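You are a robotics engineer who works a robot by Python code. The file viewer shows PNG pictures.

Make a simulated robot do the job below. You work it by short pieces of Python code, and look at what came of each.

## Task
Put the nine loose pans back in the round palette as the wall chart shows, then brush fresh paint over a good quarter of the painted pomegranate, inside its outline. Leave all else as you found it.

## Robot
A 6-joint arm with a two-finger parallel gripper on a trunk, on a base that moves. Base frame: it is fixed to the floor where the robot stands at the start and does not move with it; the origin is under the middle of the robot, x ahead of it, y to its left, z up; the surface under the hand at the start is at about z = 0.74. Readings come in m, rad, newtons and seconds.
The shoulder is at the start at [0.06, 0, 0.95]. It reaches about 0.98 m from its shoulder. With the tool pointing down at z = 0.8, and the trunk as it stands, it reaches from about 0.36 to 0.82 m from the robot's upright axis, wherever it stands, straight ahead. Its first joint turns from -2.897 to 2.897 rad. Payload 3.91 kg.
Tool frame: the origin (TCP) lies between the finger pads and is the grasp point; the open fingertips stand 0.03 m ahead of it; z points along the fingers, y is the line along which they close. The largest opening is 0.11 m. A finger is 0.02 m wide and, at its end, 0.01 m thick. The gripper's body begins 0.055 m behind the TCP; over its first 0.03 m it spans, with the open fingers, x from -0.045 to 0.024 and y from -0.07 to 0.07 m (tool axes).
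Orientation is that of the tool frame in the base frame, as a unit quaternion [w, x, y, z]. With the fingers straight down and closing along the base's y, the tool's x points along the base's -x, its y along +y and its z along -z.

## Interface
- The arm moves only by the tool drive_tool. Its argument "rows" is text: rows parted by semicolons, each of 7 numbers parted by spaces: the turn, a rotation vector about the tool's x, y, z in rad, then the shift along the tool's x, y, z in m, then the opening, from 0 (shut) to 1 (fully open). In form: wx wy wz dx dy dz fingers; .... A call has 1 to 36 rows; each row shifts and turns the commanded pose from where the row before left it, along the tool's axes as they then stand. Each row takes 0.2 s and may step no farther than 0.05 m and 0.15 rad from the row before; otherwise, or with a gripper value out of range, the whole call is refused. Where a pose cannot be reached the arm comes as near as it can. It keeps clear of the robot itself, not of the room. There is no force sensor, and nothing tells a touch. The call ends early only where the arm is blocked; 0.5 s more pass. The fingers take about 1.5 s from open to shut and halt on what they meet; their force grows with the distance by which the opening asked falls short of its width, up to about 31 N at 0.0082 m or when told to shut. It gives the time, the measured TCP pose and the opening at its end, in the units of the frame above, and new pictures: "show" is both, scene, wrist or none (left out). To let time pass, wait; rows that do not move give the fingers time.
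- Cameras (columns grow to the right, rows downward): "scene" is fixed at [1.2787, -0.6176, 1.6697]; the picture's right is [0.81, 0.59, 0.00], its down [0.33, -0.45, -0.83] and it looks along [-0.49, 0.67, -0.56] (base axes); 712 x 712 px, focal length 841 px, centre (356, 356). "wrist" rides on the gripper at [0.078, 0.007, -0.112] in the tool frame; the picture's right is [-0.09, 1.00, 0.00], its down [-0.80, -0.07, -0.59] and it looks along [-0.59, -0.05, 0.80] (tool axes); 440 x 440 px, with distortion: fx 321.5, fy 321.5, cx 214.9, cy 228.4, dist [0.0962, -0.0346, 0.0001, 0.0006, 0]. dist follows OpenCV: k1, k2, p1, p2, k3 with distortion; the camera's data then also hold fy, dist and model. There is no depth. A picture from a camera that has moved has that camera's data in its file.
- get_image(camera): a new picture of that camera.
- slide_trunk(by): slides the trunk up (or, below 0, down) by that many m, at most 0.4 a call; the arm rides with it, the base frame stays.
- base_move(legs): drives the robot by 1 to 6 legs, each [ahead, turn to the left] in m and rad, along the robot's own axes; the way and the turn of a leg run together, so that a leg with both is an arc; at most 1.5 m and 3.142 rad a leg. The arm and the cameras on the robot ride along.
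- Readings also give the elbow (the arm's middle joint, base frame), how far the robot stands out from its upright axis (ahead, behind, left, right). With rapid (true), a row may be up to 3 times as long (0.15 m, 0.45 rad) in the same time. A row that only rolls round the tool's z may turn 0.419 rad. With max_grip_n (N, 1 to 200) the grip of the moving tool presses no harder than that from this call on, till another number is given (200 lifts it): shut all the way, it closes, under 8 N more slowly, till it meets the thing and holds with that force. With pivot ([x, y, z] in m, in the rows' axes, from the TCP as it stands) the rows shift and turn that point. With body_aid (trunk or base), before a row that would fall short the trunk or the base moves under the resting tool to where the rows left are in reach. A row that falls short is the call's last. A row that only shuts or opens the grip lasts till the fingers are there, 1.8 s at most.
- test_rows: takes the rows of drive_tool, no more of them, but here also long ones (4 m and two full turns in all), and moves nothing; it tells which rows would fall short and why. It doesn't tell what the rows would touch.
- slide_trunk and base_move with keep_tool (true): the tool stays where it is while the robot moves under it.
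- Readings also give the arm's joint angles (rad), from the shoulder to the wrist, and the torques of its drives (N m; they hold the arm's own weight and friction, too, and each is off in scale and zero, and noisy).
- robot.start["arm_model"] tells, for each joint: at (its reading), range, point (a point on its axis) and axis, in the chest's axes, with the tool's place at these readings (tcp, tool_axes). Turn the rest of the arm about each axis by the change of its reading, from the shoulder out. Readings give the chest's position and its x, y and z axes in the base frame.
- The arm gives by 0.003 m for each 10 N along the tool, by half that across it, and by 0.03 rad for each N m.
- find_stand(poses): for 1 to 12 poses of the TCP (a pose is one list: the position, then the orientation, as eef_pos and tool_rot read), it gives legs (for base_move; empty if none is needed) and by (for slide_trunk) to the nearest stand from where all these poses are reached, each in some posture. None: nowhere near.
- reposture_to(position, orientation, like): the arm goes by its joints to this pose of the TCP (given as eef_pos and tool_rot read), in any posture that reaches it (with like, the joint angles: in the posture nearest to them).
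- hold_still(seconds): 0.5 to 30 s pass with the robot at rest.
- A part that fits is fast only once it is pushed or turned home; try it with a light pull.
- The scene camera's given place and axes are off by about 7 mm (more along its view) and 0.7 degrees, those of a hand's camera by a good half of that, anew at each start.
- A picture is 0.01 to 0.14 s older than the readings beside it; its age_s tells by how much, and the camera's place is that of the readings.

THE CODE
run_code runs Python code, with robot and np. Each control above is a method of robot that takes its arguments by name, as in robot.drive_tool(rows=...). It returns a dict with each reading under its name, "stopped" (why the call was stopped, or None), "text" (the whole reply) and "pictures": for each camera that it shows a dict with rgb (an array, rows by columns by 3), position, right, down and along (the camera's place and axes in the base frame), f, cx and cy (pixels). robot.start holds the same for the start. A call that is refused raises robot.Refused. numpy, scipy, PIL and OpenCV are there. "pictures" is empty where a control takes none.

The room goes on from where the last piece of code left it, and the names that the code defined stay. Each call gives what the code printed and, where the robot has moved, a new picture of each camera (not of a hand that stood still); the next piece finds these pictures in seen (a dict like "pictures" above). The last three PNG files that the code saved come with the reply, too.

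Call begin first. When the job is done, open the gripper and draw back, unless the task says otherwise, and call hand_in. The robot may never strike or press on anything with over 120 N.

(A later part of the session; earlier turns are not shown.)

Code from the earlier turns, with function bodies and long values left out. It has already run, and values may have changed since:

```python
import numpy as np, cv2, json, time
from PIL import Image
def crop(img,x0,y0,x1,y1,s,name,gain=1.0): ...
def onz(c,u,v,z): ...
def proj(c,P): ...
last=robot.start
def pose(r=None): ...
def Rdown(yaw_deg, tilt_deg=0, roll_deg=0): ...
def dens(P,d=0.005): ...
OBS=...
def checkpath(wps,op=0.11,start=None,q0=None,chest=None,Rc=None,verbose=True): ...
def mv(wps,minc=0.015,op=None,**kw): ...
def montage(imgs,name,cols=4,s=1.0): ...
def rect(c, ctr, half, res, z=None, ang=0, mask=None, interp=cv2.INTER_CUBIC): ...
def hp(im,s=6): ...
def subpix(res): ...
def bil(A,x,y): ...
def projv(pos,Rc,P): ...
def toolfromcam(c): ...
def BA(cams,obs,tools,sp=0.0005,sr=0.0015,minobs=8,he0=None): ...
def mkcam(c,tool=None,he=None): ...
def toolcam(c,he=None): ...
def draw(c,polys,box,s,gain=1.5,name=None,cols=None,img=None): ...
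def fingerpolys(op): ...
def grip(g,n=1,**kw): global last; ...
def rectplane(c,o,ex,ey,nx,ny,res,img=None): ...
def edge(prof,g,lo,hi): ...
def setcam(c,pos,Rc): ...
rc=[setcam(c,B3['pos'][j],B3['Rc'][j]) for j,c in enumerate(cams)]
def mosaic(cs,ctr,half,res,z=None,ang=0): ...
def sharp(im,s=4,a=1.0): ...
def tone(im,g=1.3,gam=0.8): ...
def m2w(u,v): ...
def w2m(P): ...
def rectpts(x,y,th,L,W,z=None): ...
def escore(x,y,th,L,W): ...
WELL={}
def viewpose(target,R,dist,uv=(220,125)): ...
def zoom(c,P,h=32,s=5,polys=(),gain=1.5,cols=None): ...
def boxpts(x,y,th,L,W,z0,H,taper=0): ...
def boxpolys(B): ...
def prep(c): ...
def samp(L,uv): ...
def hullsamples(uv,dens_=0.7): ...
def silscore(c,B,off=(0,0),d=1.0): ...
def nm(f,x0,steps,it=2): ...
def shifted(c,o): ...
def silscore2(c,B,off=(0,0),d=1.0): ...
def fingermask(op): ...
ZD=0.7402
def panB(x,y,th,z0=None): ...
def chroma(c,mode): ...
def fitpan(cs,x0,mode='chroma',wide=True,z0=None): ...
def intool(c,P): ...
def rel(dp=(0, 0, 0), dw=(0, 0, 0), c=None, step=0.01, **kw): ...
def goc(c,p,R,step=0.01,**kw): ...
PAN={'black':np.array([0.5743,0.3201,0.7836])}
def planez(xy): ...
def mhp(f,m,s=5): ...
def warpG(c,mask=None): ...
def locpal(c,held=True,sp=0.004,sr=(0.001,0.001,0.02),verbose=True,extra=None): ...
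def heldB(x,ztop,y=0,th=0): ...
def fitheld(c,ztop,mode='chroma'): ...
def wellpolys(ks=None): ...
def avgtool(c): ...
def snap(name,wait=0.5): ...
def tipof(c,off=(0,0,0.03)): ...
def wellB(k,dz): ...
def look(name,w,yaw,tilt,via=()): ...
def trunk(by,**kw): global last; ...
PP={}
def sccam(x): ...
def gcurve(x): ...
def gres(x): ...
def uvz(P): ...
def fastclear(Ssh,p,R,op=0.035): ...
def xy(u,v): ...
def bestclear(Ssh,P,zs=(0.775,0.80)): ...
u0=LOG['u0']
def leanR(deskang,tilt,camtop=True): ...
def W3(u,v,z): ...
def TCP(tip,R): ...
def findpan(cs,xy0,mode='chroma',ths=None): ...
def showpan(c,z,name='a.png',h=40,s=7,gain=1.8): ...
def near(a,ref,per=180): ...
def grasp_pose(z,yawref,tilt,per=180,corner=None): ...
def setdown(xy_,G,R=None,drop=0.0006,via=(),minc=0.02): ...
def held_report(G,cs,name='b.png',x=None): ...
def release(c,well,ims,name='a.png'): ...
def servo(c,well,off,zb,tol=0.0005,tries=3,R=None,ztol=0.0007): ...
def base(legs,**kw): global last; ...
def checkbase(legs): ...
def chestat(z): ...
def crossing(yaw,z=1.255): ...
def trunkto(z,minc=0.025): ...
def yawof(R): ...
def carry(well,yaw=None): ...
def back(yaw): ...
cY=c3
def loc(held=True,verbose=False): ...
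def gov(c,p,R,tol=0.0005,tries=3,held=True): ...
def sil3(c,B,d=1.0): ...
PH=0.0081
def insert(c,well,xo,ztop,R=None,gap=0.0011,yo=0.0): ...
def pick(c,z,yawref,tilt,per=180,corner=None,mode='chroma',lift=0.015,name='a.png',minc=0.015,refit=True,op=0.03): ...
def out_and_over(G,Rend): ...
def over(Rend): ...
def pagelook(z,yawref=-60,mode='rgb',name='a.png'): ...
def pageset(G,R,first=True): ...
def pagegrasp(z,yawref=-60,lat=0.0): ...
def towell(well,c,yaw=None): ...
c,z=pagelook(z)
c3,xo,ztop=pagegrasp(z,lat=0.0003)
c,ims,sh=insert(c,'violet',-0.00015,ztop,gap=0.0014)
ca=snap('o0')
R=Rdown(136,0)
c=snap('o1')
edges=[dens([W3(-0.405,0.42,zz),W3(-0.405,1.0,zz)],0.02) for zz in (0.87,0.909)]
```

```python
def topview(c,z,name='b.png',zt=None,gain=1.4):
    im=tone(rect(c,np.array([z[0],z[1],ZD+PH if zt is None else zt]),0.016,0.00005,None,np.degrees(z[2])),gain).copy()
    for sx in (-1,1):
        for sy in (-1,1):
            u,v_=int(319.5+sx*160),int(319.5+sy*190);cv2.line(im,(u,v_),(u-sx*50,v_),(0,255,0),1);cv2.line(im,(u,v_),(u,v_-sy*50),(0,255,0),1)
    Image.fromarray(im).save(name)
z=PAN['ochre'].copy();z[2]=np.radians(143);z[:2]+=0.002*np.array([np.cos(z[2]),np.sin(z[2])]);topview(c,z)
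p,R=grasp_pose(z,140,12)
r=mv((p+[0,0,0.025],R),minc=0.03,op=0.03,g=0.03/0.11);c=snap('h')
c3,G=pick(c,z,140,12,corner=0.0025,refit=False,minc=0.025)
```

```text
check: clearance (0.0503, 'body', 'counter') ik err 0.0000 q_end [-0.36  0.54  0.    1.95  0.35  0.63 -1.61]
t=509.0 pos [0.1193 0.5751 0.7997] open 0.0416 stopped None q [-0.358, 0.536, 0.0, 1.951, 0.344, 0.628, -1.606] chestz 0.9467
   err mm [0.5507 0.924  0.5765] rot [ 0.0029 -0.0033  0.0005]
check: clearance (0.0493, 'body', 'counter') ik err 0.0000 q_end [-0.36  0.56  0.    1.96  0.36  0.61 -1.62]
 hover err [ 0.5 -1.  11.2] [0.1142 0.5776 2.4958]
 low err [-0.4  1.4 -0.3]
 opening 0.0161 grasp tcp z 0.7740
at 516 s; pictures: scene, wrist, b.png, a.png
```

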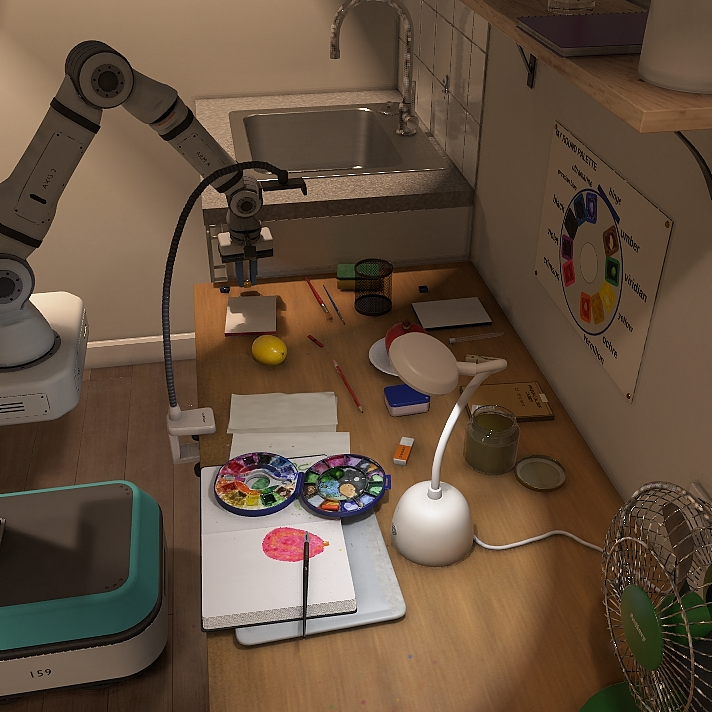

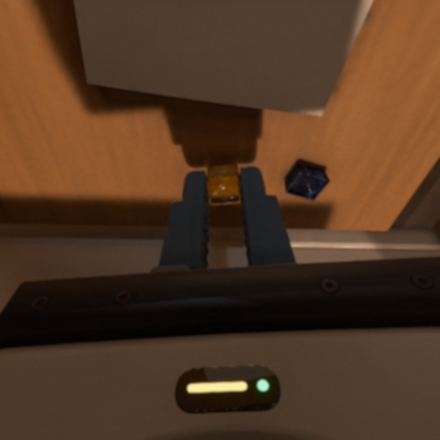

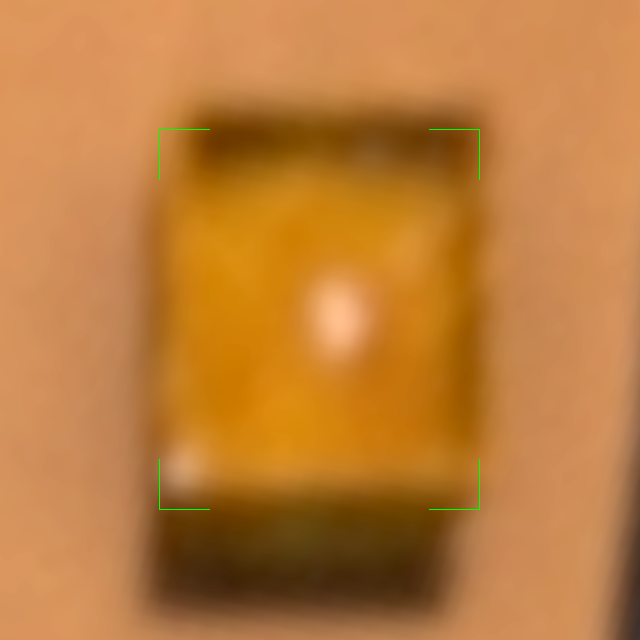

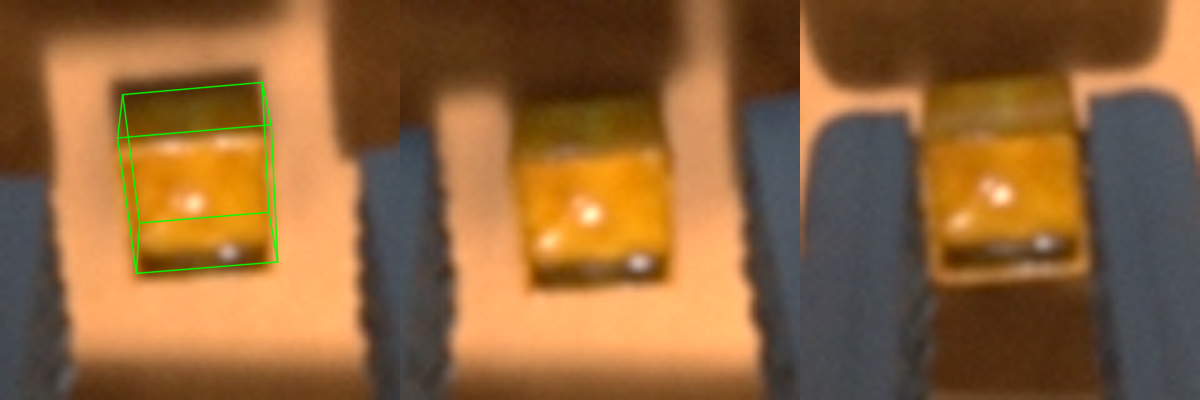

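```python
p,R0=pose();y0=near(yawof(R0),20,360)
r=mv([(p+[0,0,0.02],R0),(W3(-0.25,0.47,0.86),R0),(W3(-0.19,0.43,0.95),Rdown(100))],minc=0.03,op=0.02)
R=Rdown(-60.6,12);over(R);z=pageset(G,R);c,z=pagelook(z)
```

```text
check: clearance (0.0467, 'body', 'counter') ik err 0.0000 q_end [-0.24  0.1   0.    2.1  -0.    0.95 -0.7 ]
t=519.2 pos [0.1605 0.4402 0.9475] open 0.0161 stopped None q [-0.227, 0.099, 0.0, 2.1, 0.009, 0.942, -0.714] chestz 0.9467
   err mm [ 0.044 -1.568 -2.5  ] rot [ 0.0008  0.0072 -0.0017]
check: clearance (0.0639, 'f2', 'goose') ik err 0.0000 q_end [ 0.87  0.77  0.    1.38 -0.23  0.89  1.13]
t=527.8 pos [0.6143 0.0152 0.8374] open 0.0161 stopped None q [0.878, 0.766, 0.0, 1.381, -0.218, 0.887, 1.122] chestz 0.9467
   err mm [-0.7 -2.8  2.4] rot [ 0.0044 -0.0047 -0.0067]
 set err [ 0.1 -0.8 -0.2]
[0.6161 0.0156 5.2579] 301.256274550676 -0.3766771995837632
at 535 s; pictures: scene, wrist, a.png
```

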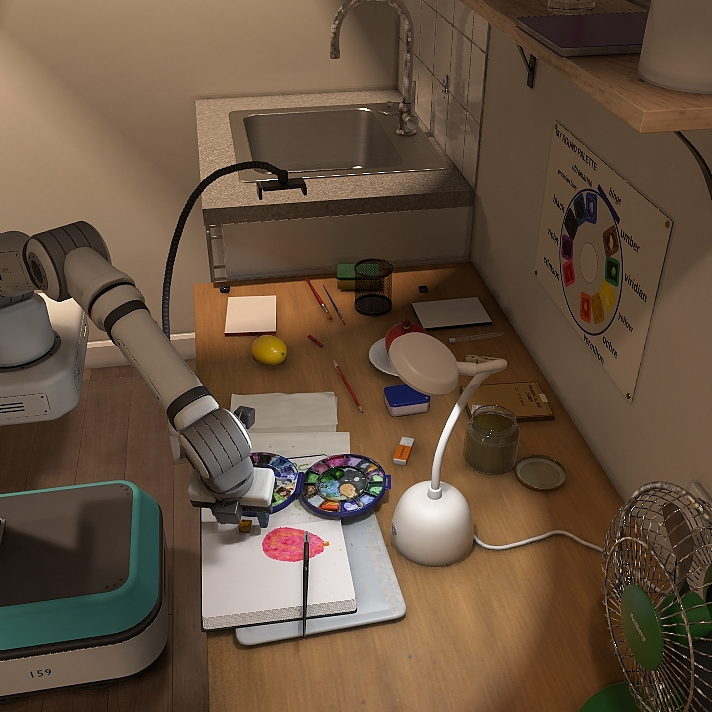

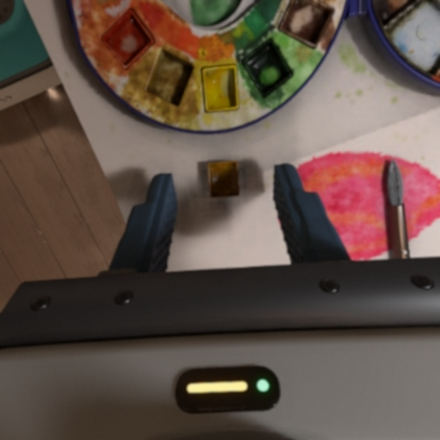

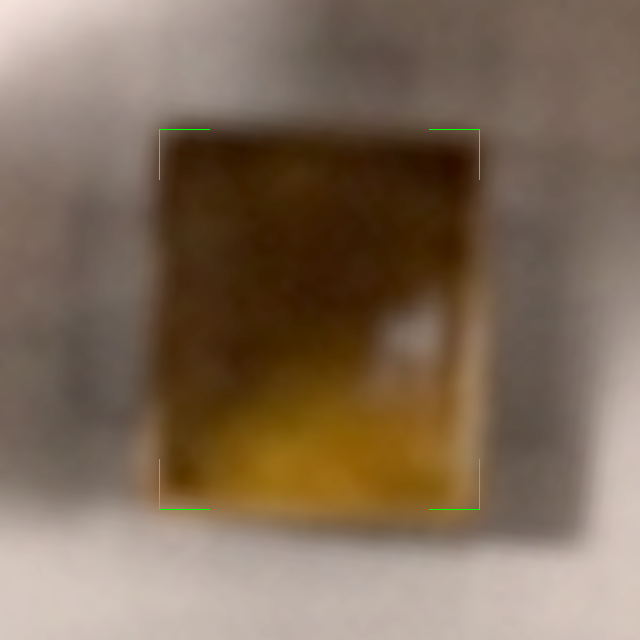

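```python
z[2]-=np.radians(2.3)
c3,xo,ztop=pagegrasp(z)
c=towell('ochre',c3);print(fitheld(c,ztop,'rgb'))
```

```text
gov err [ 0.44  0.3  -0.05] d [ 0.5 -0.2 -1.9] ncc 0.94 tq -33.61
open 0.0163 pan bottom centre in tool [ 0.0627  0.2026 34.0181]
ztop 0.0259 rgb [(np.float64(3.0), np.float32(0.14)), (np.float64(0.0), np.float32(0.43))] chroma [(np.float64(0.6), np.float32(0.29)), (np.float64(0.9), np.float32(0.47))]
ztop 0.0259 rgb [(np.float64(0.5), np.float32(0.15)), (np.float64(0.0), np.float32(0.49))] chroma [(np.float64(-0.1), np.float32(0.25)), (np.float64(0.9), np.float32(0.5))]
check: clearance (0.1249, 'upper', 'goose') ik err 0.0000 q_end [ 0.88  0.73  0.    1.49 -0.    0.92  1.51]
t=544.3 pos [0.5709 0.051  0.8192] open 0.0163 stopped None q [0.883, 0.735, 0.0, 1.484, 0.003, 0.927, 1.506] chestz 0.9467
   err mm [ 0.4021  0.5483 -0.8   ] rot [0.0028 0.0028 0.004 ]
  loc d mm [-0.71 -0.05 -0.86] mrad [-0.8  0.3  1.6] ncc 0.95 n 22523 sd [0.02 0.02 0.04] tcp [570.58  51.52 818.54]
[(np.float64(-4.3), np.float32(0.14)), (np.float64(-1.6), np.float32(0.39))]
at 545 s; pictures: scene, wrist, b.png
```

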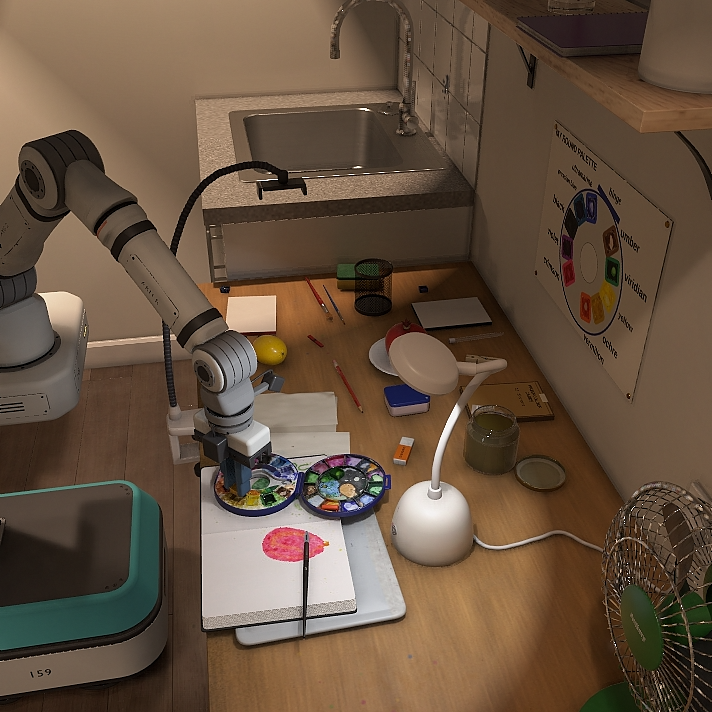

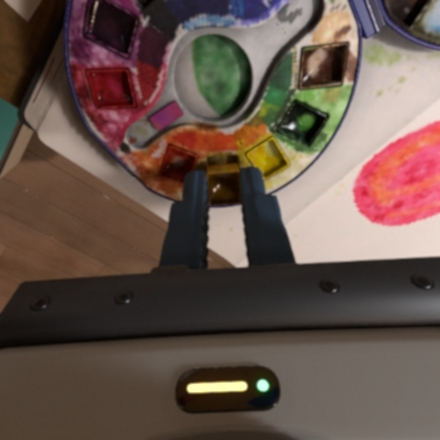

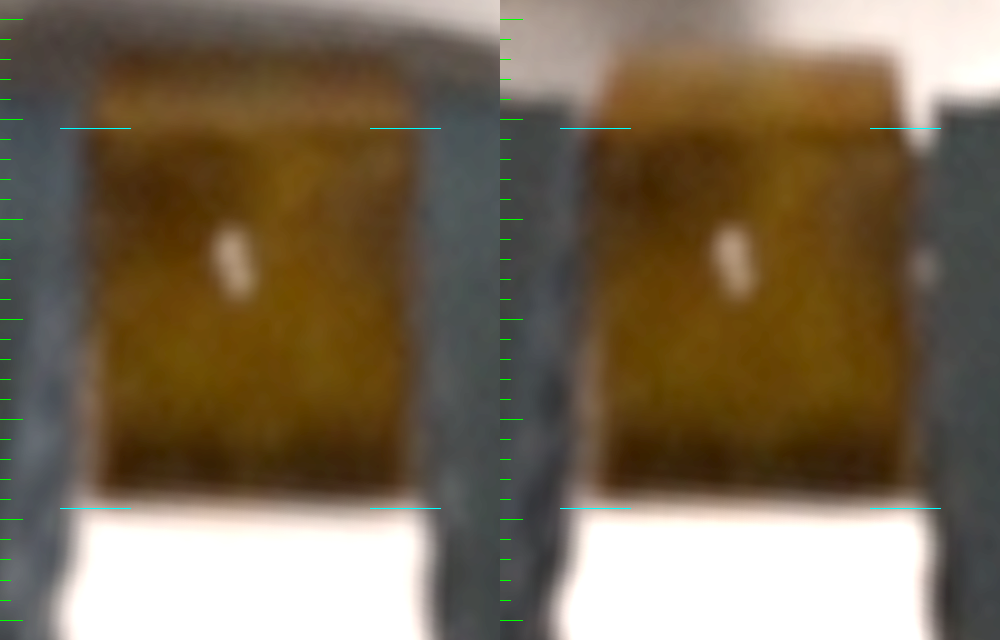

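```python
c,ims,sh=insert(c,'ochre',0.0001,ztop,gap=0.0013)
if abs(sh[1])<1.0: c=release(c,'ochre',ims)
else: montage(ims,'a.png',2)
```

```text
zb 4.0 err mm [0.1  1.08 0.22] rot [2.  4.9 6.4] ncc 0.94 d [-0.4  0.1 -0.6] tq -31.32 -6.21
  zb 4.0 err mm [-0.62  0.5   0.03] rot [1.7 5.  6.4] ncc 0.95 d [ 0.6  0.  -0.1] tq -30.31 -6.72
  zb 1.4 err mm [ 0.23 -0.14 -0.58] rot [2.  5.5 6.5] ncc 0.95 d [ 0.5  0.2 -0.6] tq -30.95 -6.71
  zb -1.3 err mm [ 0.31 -0.05  0.89] rot [1.5 4.9 6.5] ncc 0.95 d [ 0.4 -0.1 -0.8] tq -30.88 -5.84
  zb -2.7 err mm [-0.52 -0.52 -0.63] rot [2.1 4.6 6.5] ncc 0.95 d [ 0.4  0.4 -0.8] tq -30.34 -6.51
  shift in grip px 0.1 0.0 (1.00) open 0.0163
  loc d mm [ 0.67  0.1  -0.75] mrad [-1.3  0.   1.7] ncc 0.94 n 24997 sd [0.01 0.01 0.03] tcp [570.4  50.2 816. ]
at 553 s; pictures: scene, wrist, a.png
```

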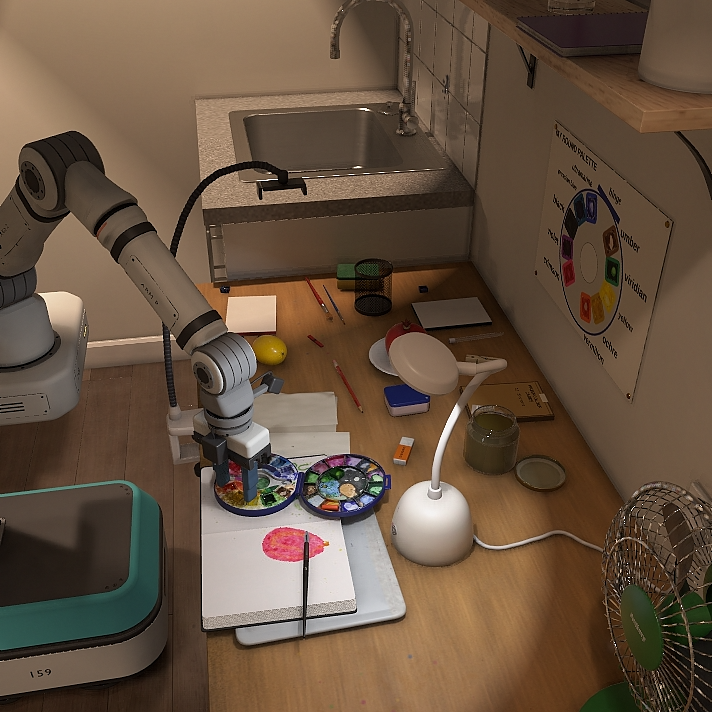

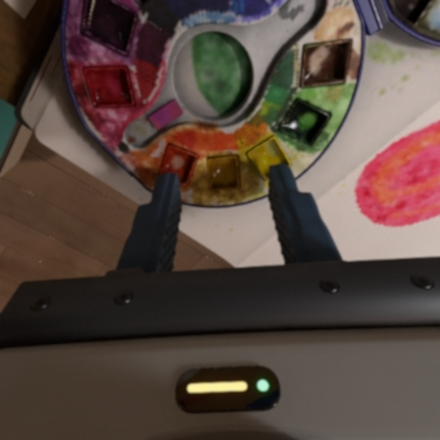

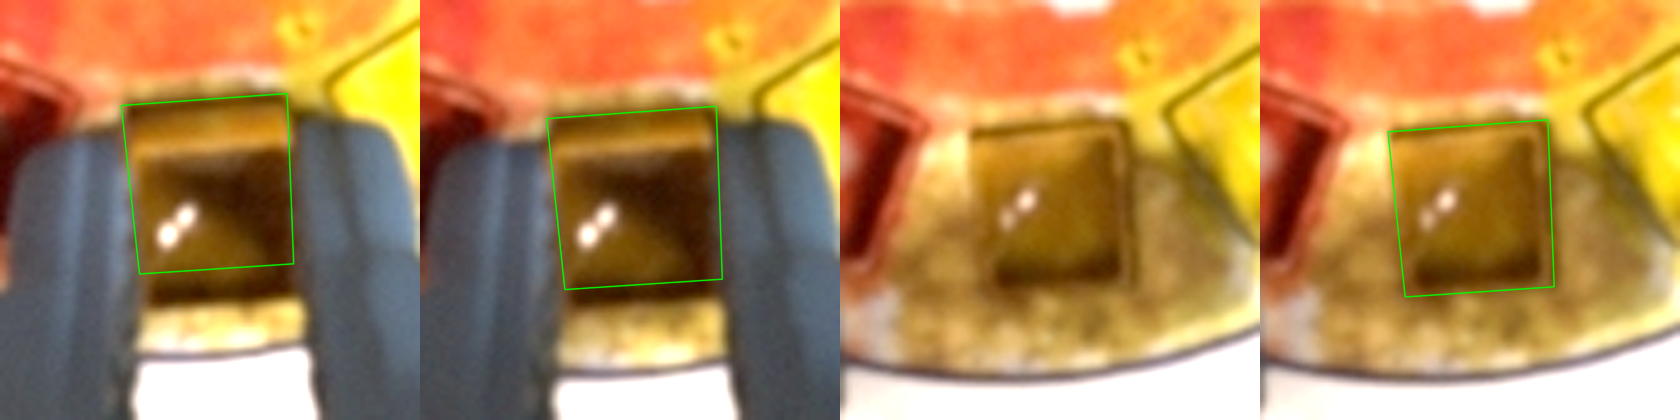

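```python
back(46)
r=mv((W3(-0.22,0.36,0.95),Rdown(46)),op=0.03);c=snap('leg')
crop(c['rgb'],100,0,440,270,3.5,'a.png',1.8)
for nm_,cc,u,v in (('cY',cY,305,76),('u0',u0,183,130)): print(nm_,uvz(onz(cc,u,v,0)))
g=[dens([W3(u_,0.2,0),W3(u_,0.55,0)],0.02) for u_ in(-0.36,-0.3)]+[dens([W3(-0.42,v_,0),W3(-0.2,v_,0)],0.02) for v_ in (0.37,0.42)]
draw(c,g,(100,0,440,270),3.5,1.8,'b.png')
```

```text
check: clearance (0.0607, 'f1', 'goose') ik err 0.0000 q_end [-0.24  0.1   0.    2.1  -0.    0.95  0.24]
t=560.5 pos [0.1633 0.4442 0.9489] open 0.0301 stopped None q [-0.234, 0.11, 0.0, 2.084, -0.007, 0.951, 0.25] chestz 0.9467
   err mm [ 2.844  2.432 -1.1  ] rot [-0.0047 -0.0042 -0.0062]
check: clearance (0.1357, 'wrist', 'goose') ik err 0.0000 q_end [-0.37 -0.03  0.    2.25 -0.    0.92  0.38]
t=561.8 pos [0.0915 0.4119 0.9504] open 0.0301 stopped None q [-0.363, -0.035, 0.0, 2.25, 0.005, 0.929, 0.363] chestz 0.9467
   err mm [ 1.132 -0.116  0.4  ] rot [-0.0016  0.0037  0.0027]
cY [-0.3053  0.4452  0.    ]
u0 [-0.3075  0.9709  0.    ]
at 562 s; pictures: scene, wrist, a.png, b.png
```

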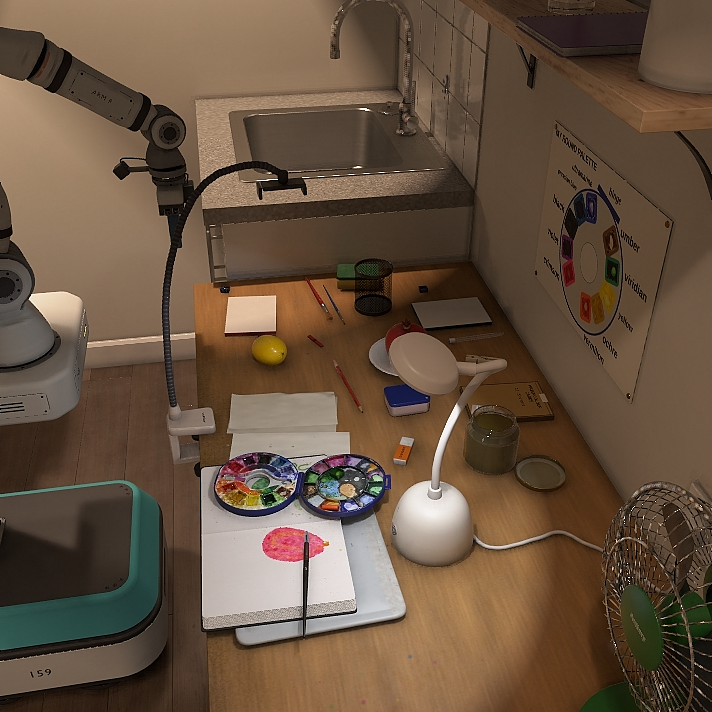

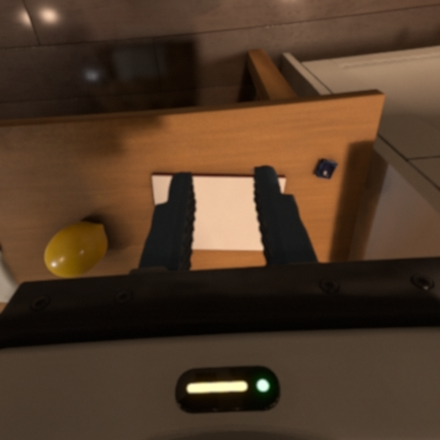

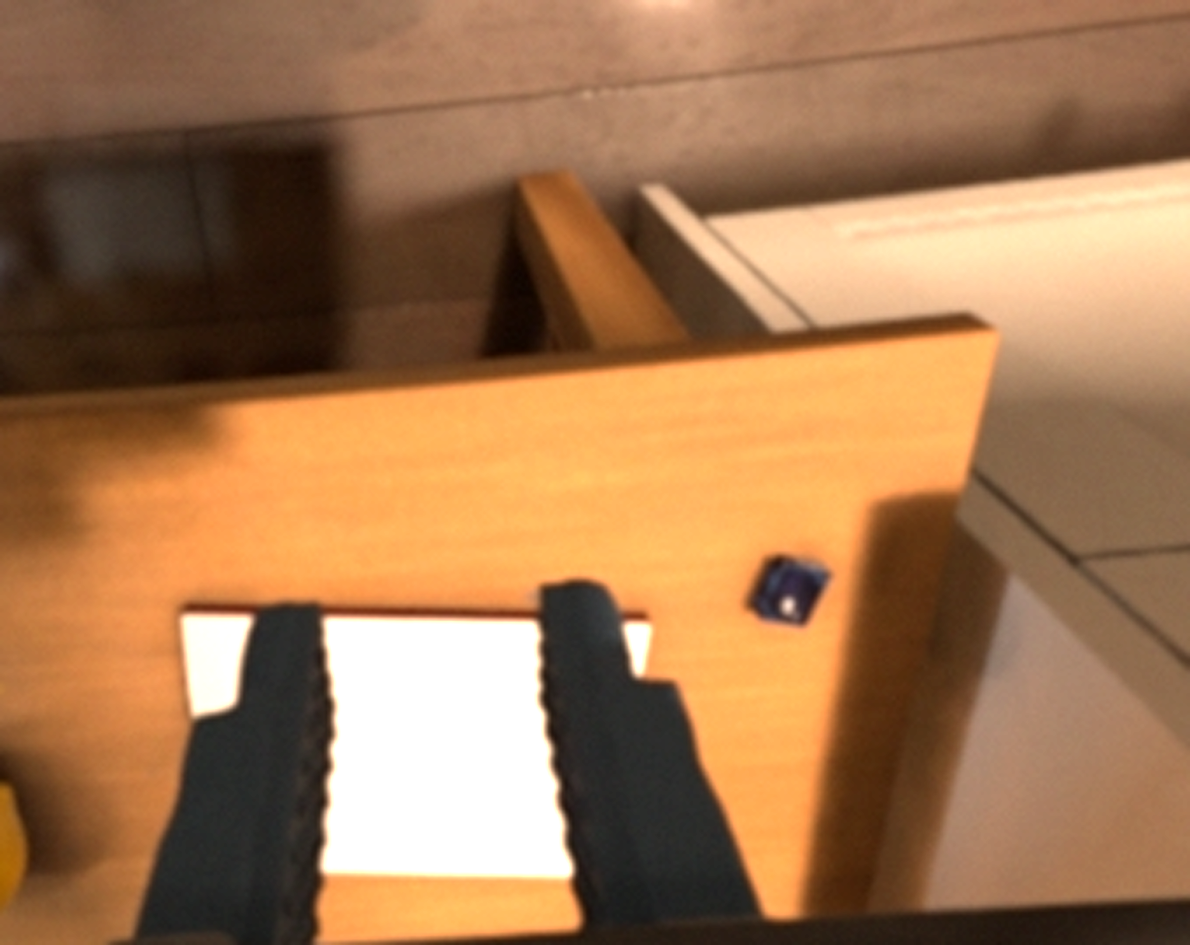

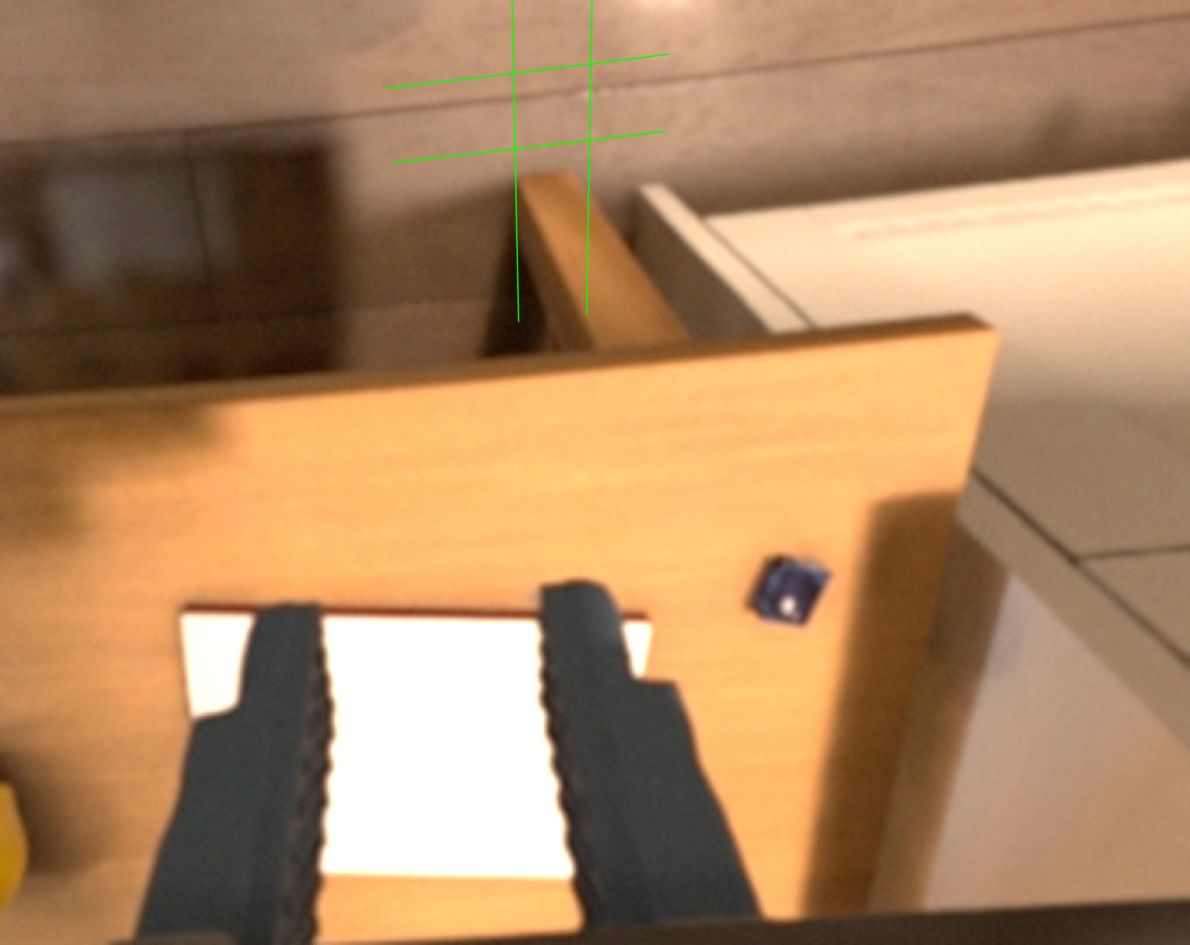

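```python
OBS['wall']=(np.array([W3(u_,1.035,zz) for u_ in np.arange(-0.4,0.9,0.03) for zz in np.arange(0.76,1.4,0.04)]),0.005)
assert checkbase([[0.135,0]])>0.05
r=base([[0.135,0]])
R=Rdown(100)
r=mv([(W3(-0.24,0.62,0.92),R),(W3(-0.25,0.85,0.90),R),(W3(-0.25,0.875,0.82),R)],minc=0.025,op=0.04,g=0.04/0.11)
c=snap('b2');z=findpan([c],PP['blue2']);showpan(c,z,gain=2.2)
```

```text
base check (0.1517, 'f1', 'counter') end uv [-0.096   0.1154] 46.18039828754436
t=563.9 pos [0.1842 0.5096 0.9511] open 0.0301 stopped None q [-0.363, -0.035, 0.0, 2.25, 0.007, 0.932, 0.361] chestz 0.9461
  base [0.0093, 0.1527, 0.808] uv [-0.099   0.1166] deg 46.29498984657052 chest [0.0103, 0.1506, 0.9461]
check: clearance (0.0357, 'f2', 'cup') ik err 0.0000 q_end [-0.21  1.01  0.    0.95 -0.    1.19 -0.72]
t=569.2 pos [0.4254 0.8028 0.8193] open 0.0402 stopped None q [-0.213, 1.007, 0.0, 0.948, 0.003, 1.187, -0.726] chestz 0.9464
   err mm [ 0.3 -1.6 -0.7] rot [ 0.0013  0.0015 -0.0004]
fit [0.4304 0.8105] th 46.6 score -0.562 [(46, -0.562), (46, -0.562), (46, -0.562)]
at 570 s; pictures: scene, wrist, a.png
```

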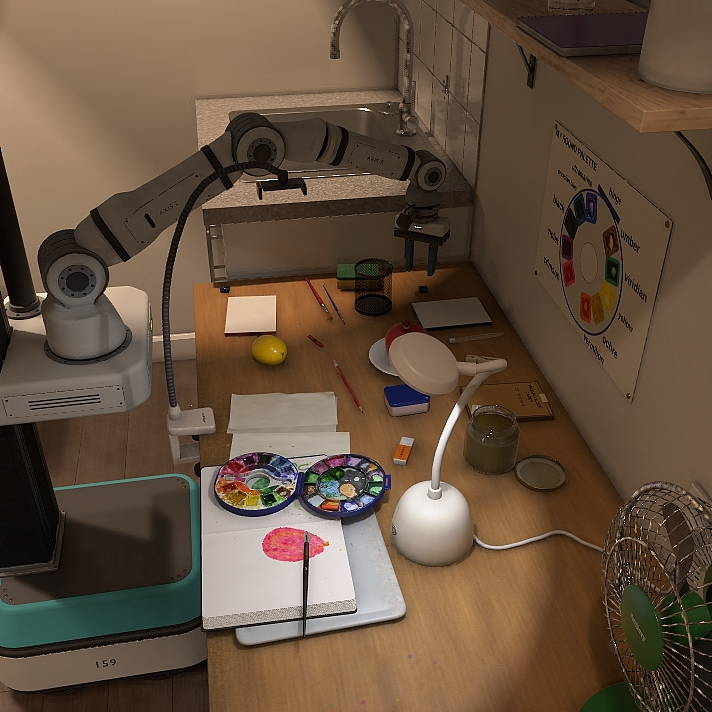

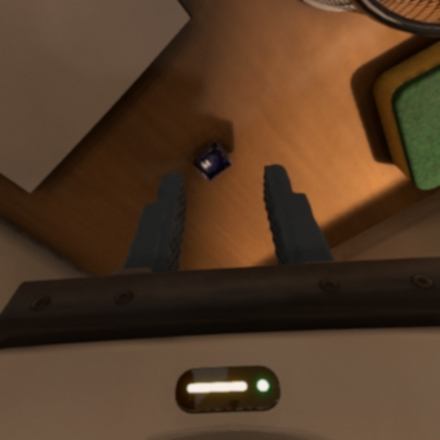

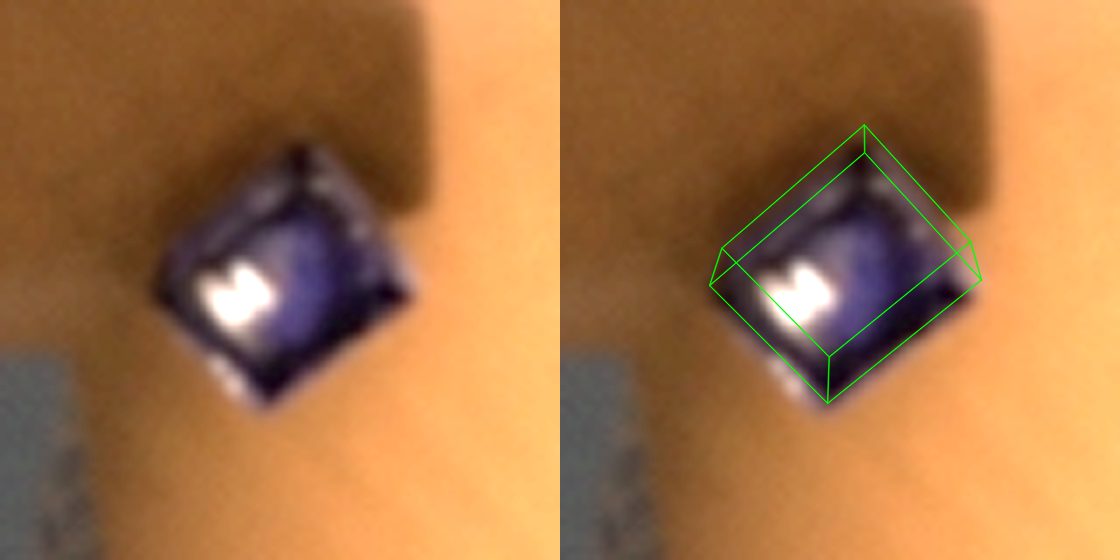

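```python
z[:2]+=0.001*np.array([np.cos(np.radians(100)),np.sin(np.radians(100))]);z[2]=np.radians(45)
for yw,per in ((45,180),(135,90)):
    p,R=grasp_pose(z,yw,0,per);checkpath([(p+[0,0,0.04],R),(p,R)],op=0.032)
p,R=grasp_pose(z,45,0)
r=mv((p+[0,0,0.035],R),minc=0.02,op=0.04,g=0.03/0.11);c=snap('h');z=findpan([c],z,ths=[z[2]]);topview(c,z,gain=2.2)
```

```text
check: clearance (0.0452, 'cam', 'cup') ik err 0.0000 q_end [-0.21  1.09  0.    0.9  -0.    1.15  0.24]
check: clearance (0.0273, 'body', 'cup') ik err 0.0000 q_end [-0.21  1.09  0.    0.9  -0.    1.15 -1.34]
check: clearance (0.0643, 'f1', 'cup') ik err 0.0000 q_end [-0.21  1.05  0.    0.88 -0.    1.2   0.24]
t=572.1 pos [0.4294 0.811  0.8098] open 0.0303 stopped None q [-0.213, 1.052, 0.0, 0.883, 0.0, 1.208, 0.237] chestz 0.9464
   err mm [-0.8716 -0.497   0.3   ] rot [-0.0008  0.0018 -0.004 ]
fit [0.4302 0.8105] th 42.9 score -0.551 []
at 573 s; pictures: scene, wrist, b.png
```

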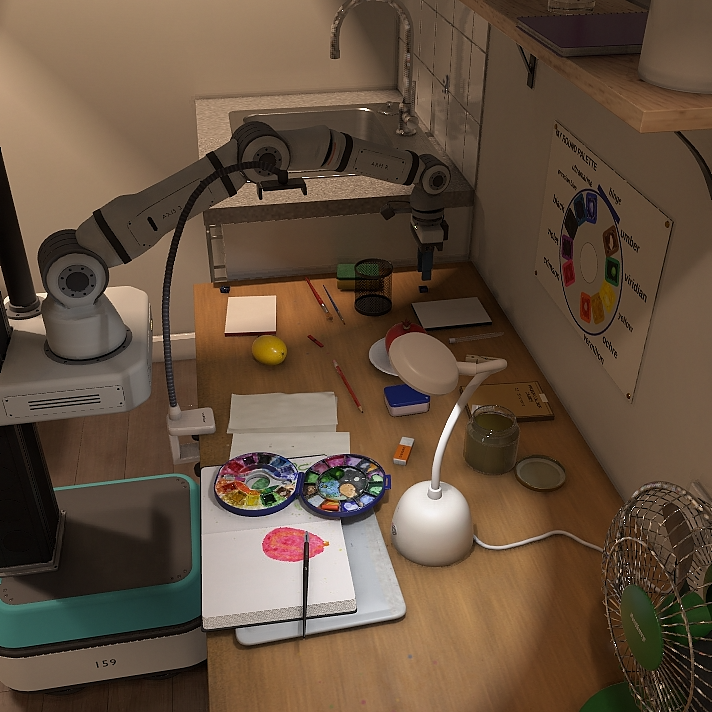

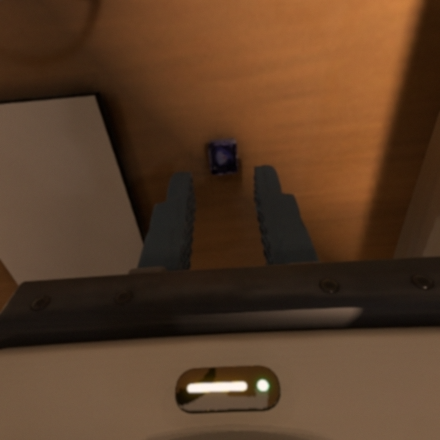

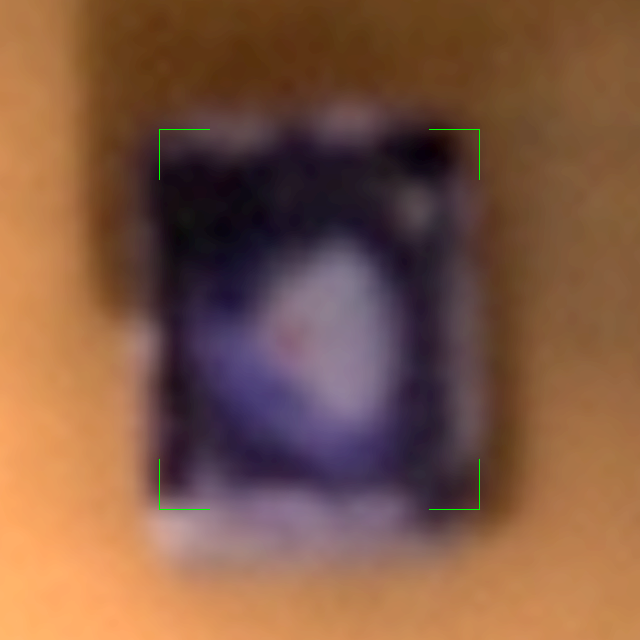

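```python
z[:2]+=0.0008*np.array([np.cos(z[2]),np.sin(z[2])])+0.0006*np.array([-np.sin(z[2]),np.cos(z[2])]);z[2]=np.radians(44.5)
c3,G=pick(c,z,45,0,refit=False,lift=0.03,minc=0.025)
assert 0.015<last['opening']<0.0175
R=Rdown(45)
r=mv([(W3(-0.25,0.87,0.91),R),(W3(-0.24,0.62,0.93),R),(W3(-0.22,0.56,0.95),R)],minc=0.03,op=0.02)
assert checkbase([[-0.135,0]])>0.04
r=base([[-0.135,0]])
```

```text
check: clearance (0.0455, 'cam', 'cup') ik err 0.0000 q_end [-0.21  1.06  0.    0.89 -0.    1.2   0.24]
 hover err [ 0.4  0.9 11.5] [0.4304 0.8115 0.7767]
 low err [-0.6  0.1  0.3]
 opening 0.016 grasp tcp z 0.7747
check: clearance (0.0449, 'f2', 'cup') ik err 0.0000 q_end [-0.31  0.11  0.    2.08 -0.    0.95  0.33]
t=584.4 pos [0.2286 0.5586 0.9483] open 0.016 stopped None q [-0.309, 0.113, 0.0, 2.082, 0.0, 0.948, 0.339] chestz 0.9464
   err mm [-0.168  2.264 -1.7  ] rot [ 0.      0.     -0.0058]
base check (0.1474, 'body', 'counter') end uv [-0.0987 -0.0191] 46.29498984657052
t=586.0 pos [0.1346 0.459  0.9482] open 0.016 stopped None q [-0.309, 0.115, 0.0, 2.084, 0.0, 0.946, 0.34] chestz 0.9466
  base [-0.0821, 0.0507, 0.808] uv [-0.0943 -0.0202] deg 46.29498984657052 chest [-0.0828, 0.0516, 0.9466]
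at 586 s; pictures: scene, wrist, a.png
```

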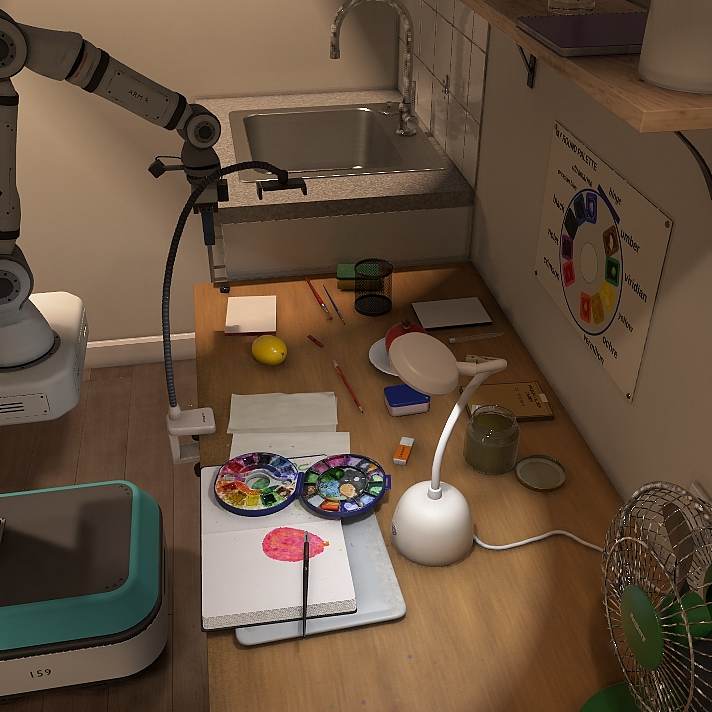

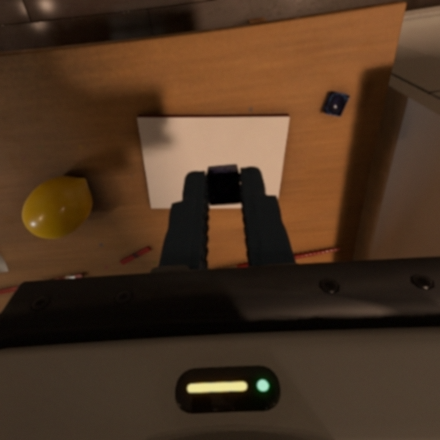

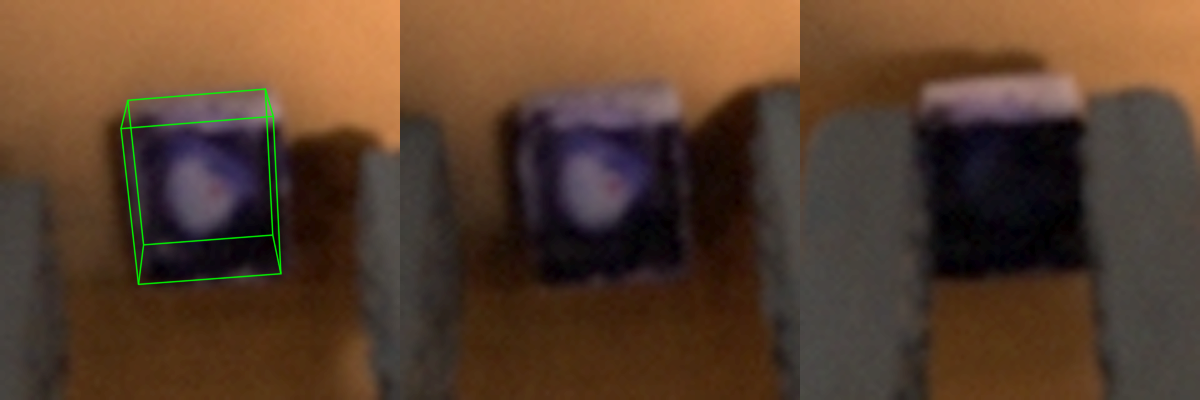

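```python
R=Rdown(-60.6,0);over(R);z=pageset(G,R);c,z=pagelook(z);cU=c;zU=z.copy()
```

```text
check: clearance (0.064, 'f1', 'goose') ik err 0.0000 q_end [ 0.93  0.83  0.    1.26 -0.    1.06  0.94]
t=593.6 pos [0.6149 0.018  0.8331] open 0.016 stopped None q [0.929, 0.827, 0.0, 1.26, 0.0, 1.054, 0.942] chestz 0.9466
   err mm [-0.1  0.  -1.9] rot [ 0.      0.     -0.0057]
 set err [ 0.1 -0.   0.8]
[ 0.6156  0.017  -1.0358] -59.34747129579159 -0.41039491507596115
at 601 s; pictures: scene, wrist, a.png
```

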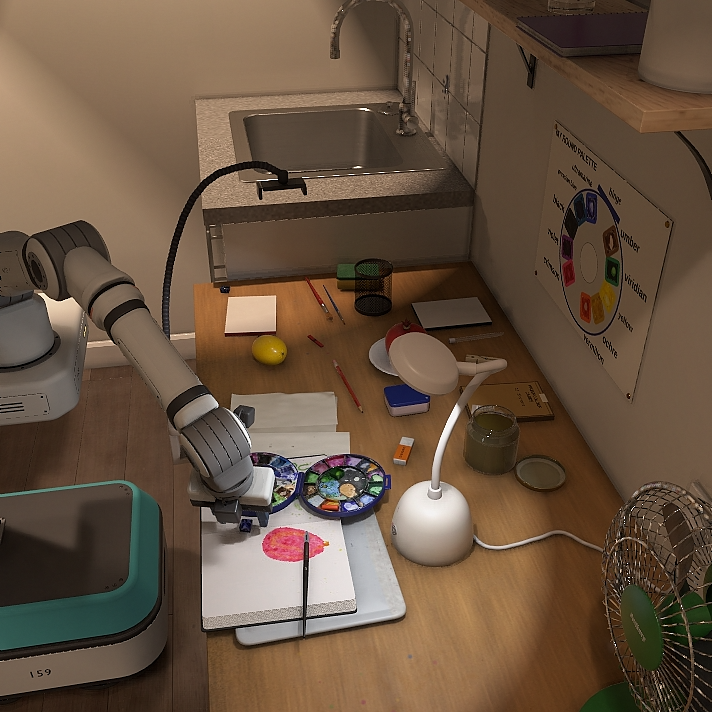

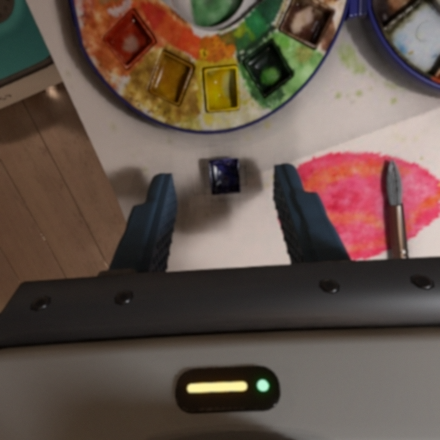

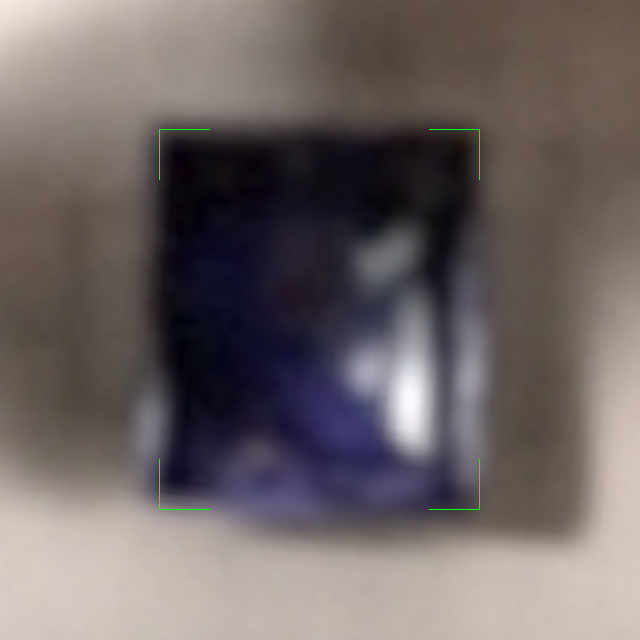

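```python
z[2]-=np.radians(1)
c3,xo,ztop=pagegrasp(z,lat=0.0003)
ims=[]
for k in ('ultramarine','prussian'):
    w_=WELL[k];ctr=np.array([w_[0],w_[1],planez(w_[:2])[0]])
    for sel in ([8,9,11,12],[0,1,2,3,4],[6,7,13,14]):
        im=tone(sharp(mosaic([rc[i] for i in sel],ctr,0.016,0.00006,None,w_[2]),10,0.7),1.5).copy();h=im.shape[0]/2-0.5
        for sx in (-1,1):
            for sy in (-1,1):
                u,v_=int(round(h+sx*8.65/0.06)),int(round(h+sy*10.25/0.06));cv2.line(im,(u,v_),(u-sx*50,v_),(0,255,0),1);cv2.line(im,(u,v_),(u,v_-sy*50),(0,255,0),1)
        ims.append(im)
montage(ims,'a.png',3)
```

```text
gov err [-0.03  0.44 -0.22] d [-0.  -0.1 -0.6] ncc 0.94 tq -33.2
open 0.0162 pan bottom centre in tool [-0.0608  0.1544 34.9607]
ztop 0.0269 rgb [(np.float64(3.1), np.float32(0.12)), (np.float64(-0.3), np.float32(0.46))] chroma [(np.float64(-4.6), np.float32(0.19)), (np.float64(0.5), np.float32(0.31))]
ztop 0.0269 rgb [(np.float64(0.3), np.float32(0.12)), (np.float64(-0.3), np.float32(0.49))] chroma [(np.float64(-4.7), np.float32(0.23)), (np.float64(0.6), np.float32(0.35))]
at 609 s; pictures: scene, wrist, b.png, a.png
```

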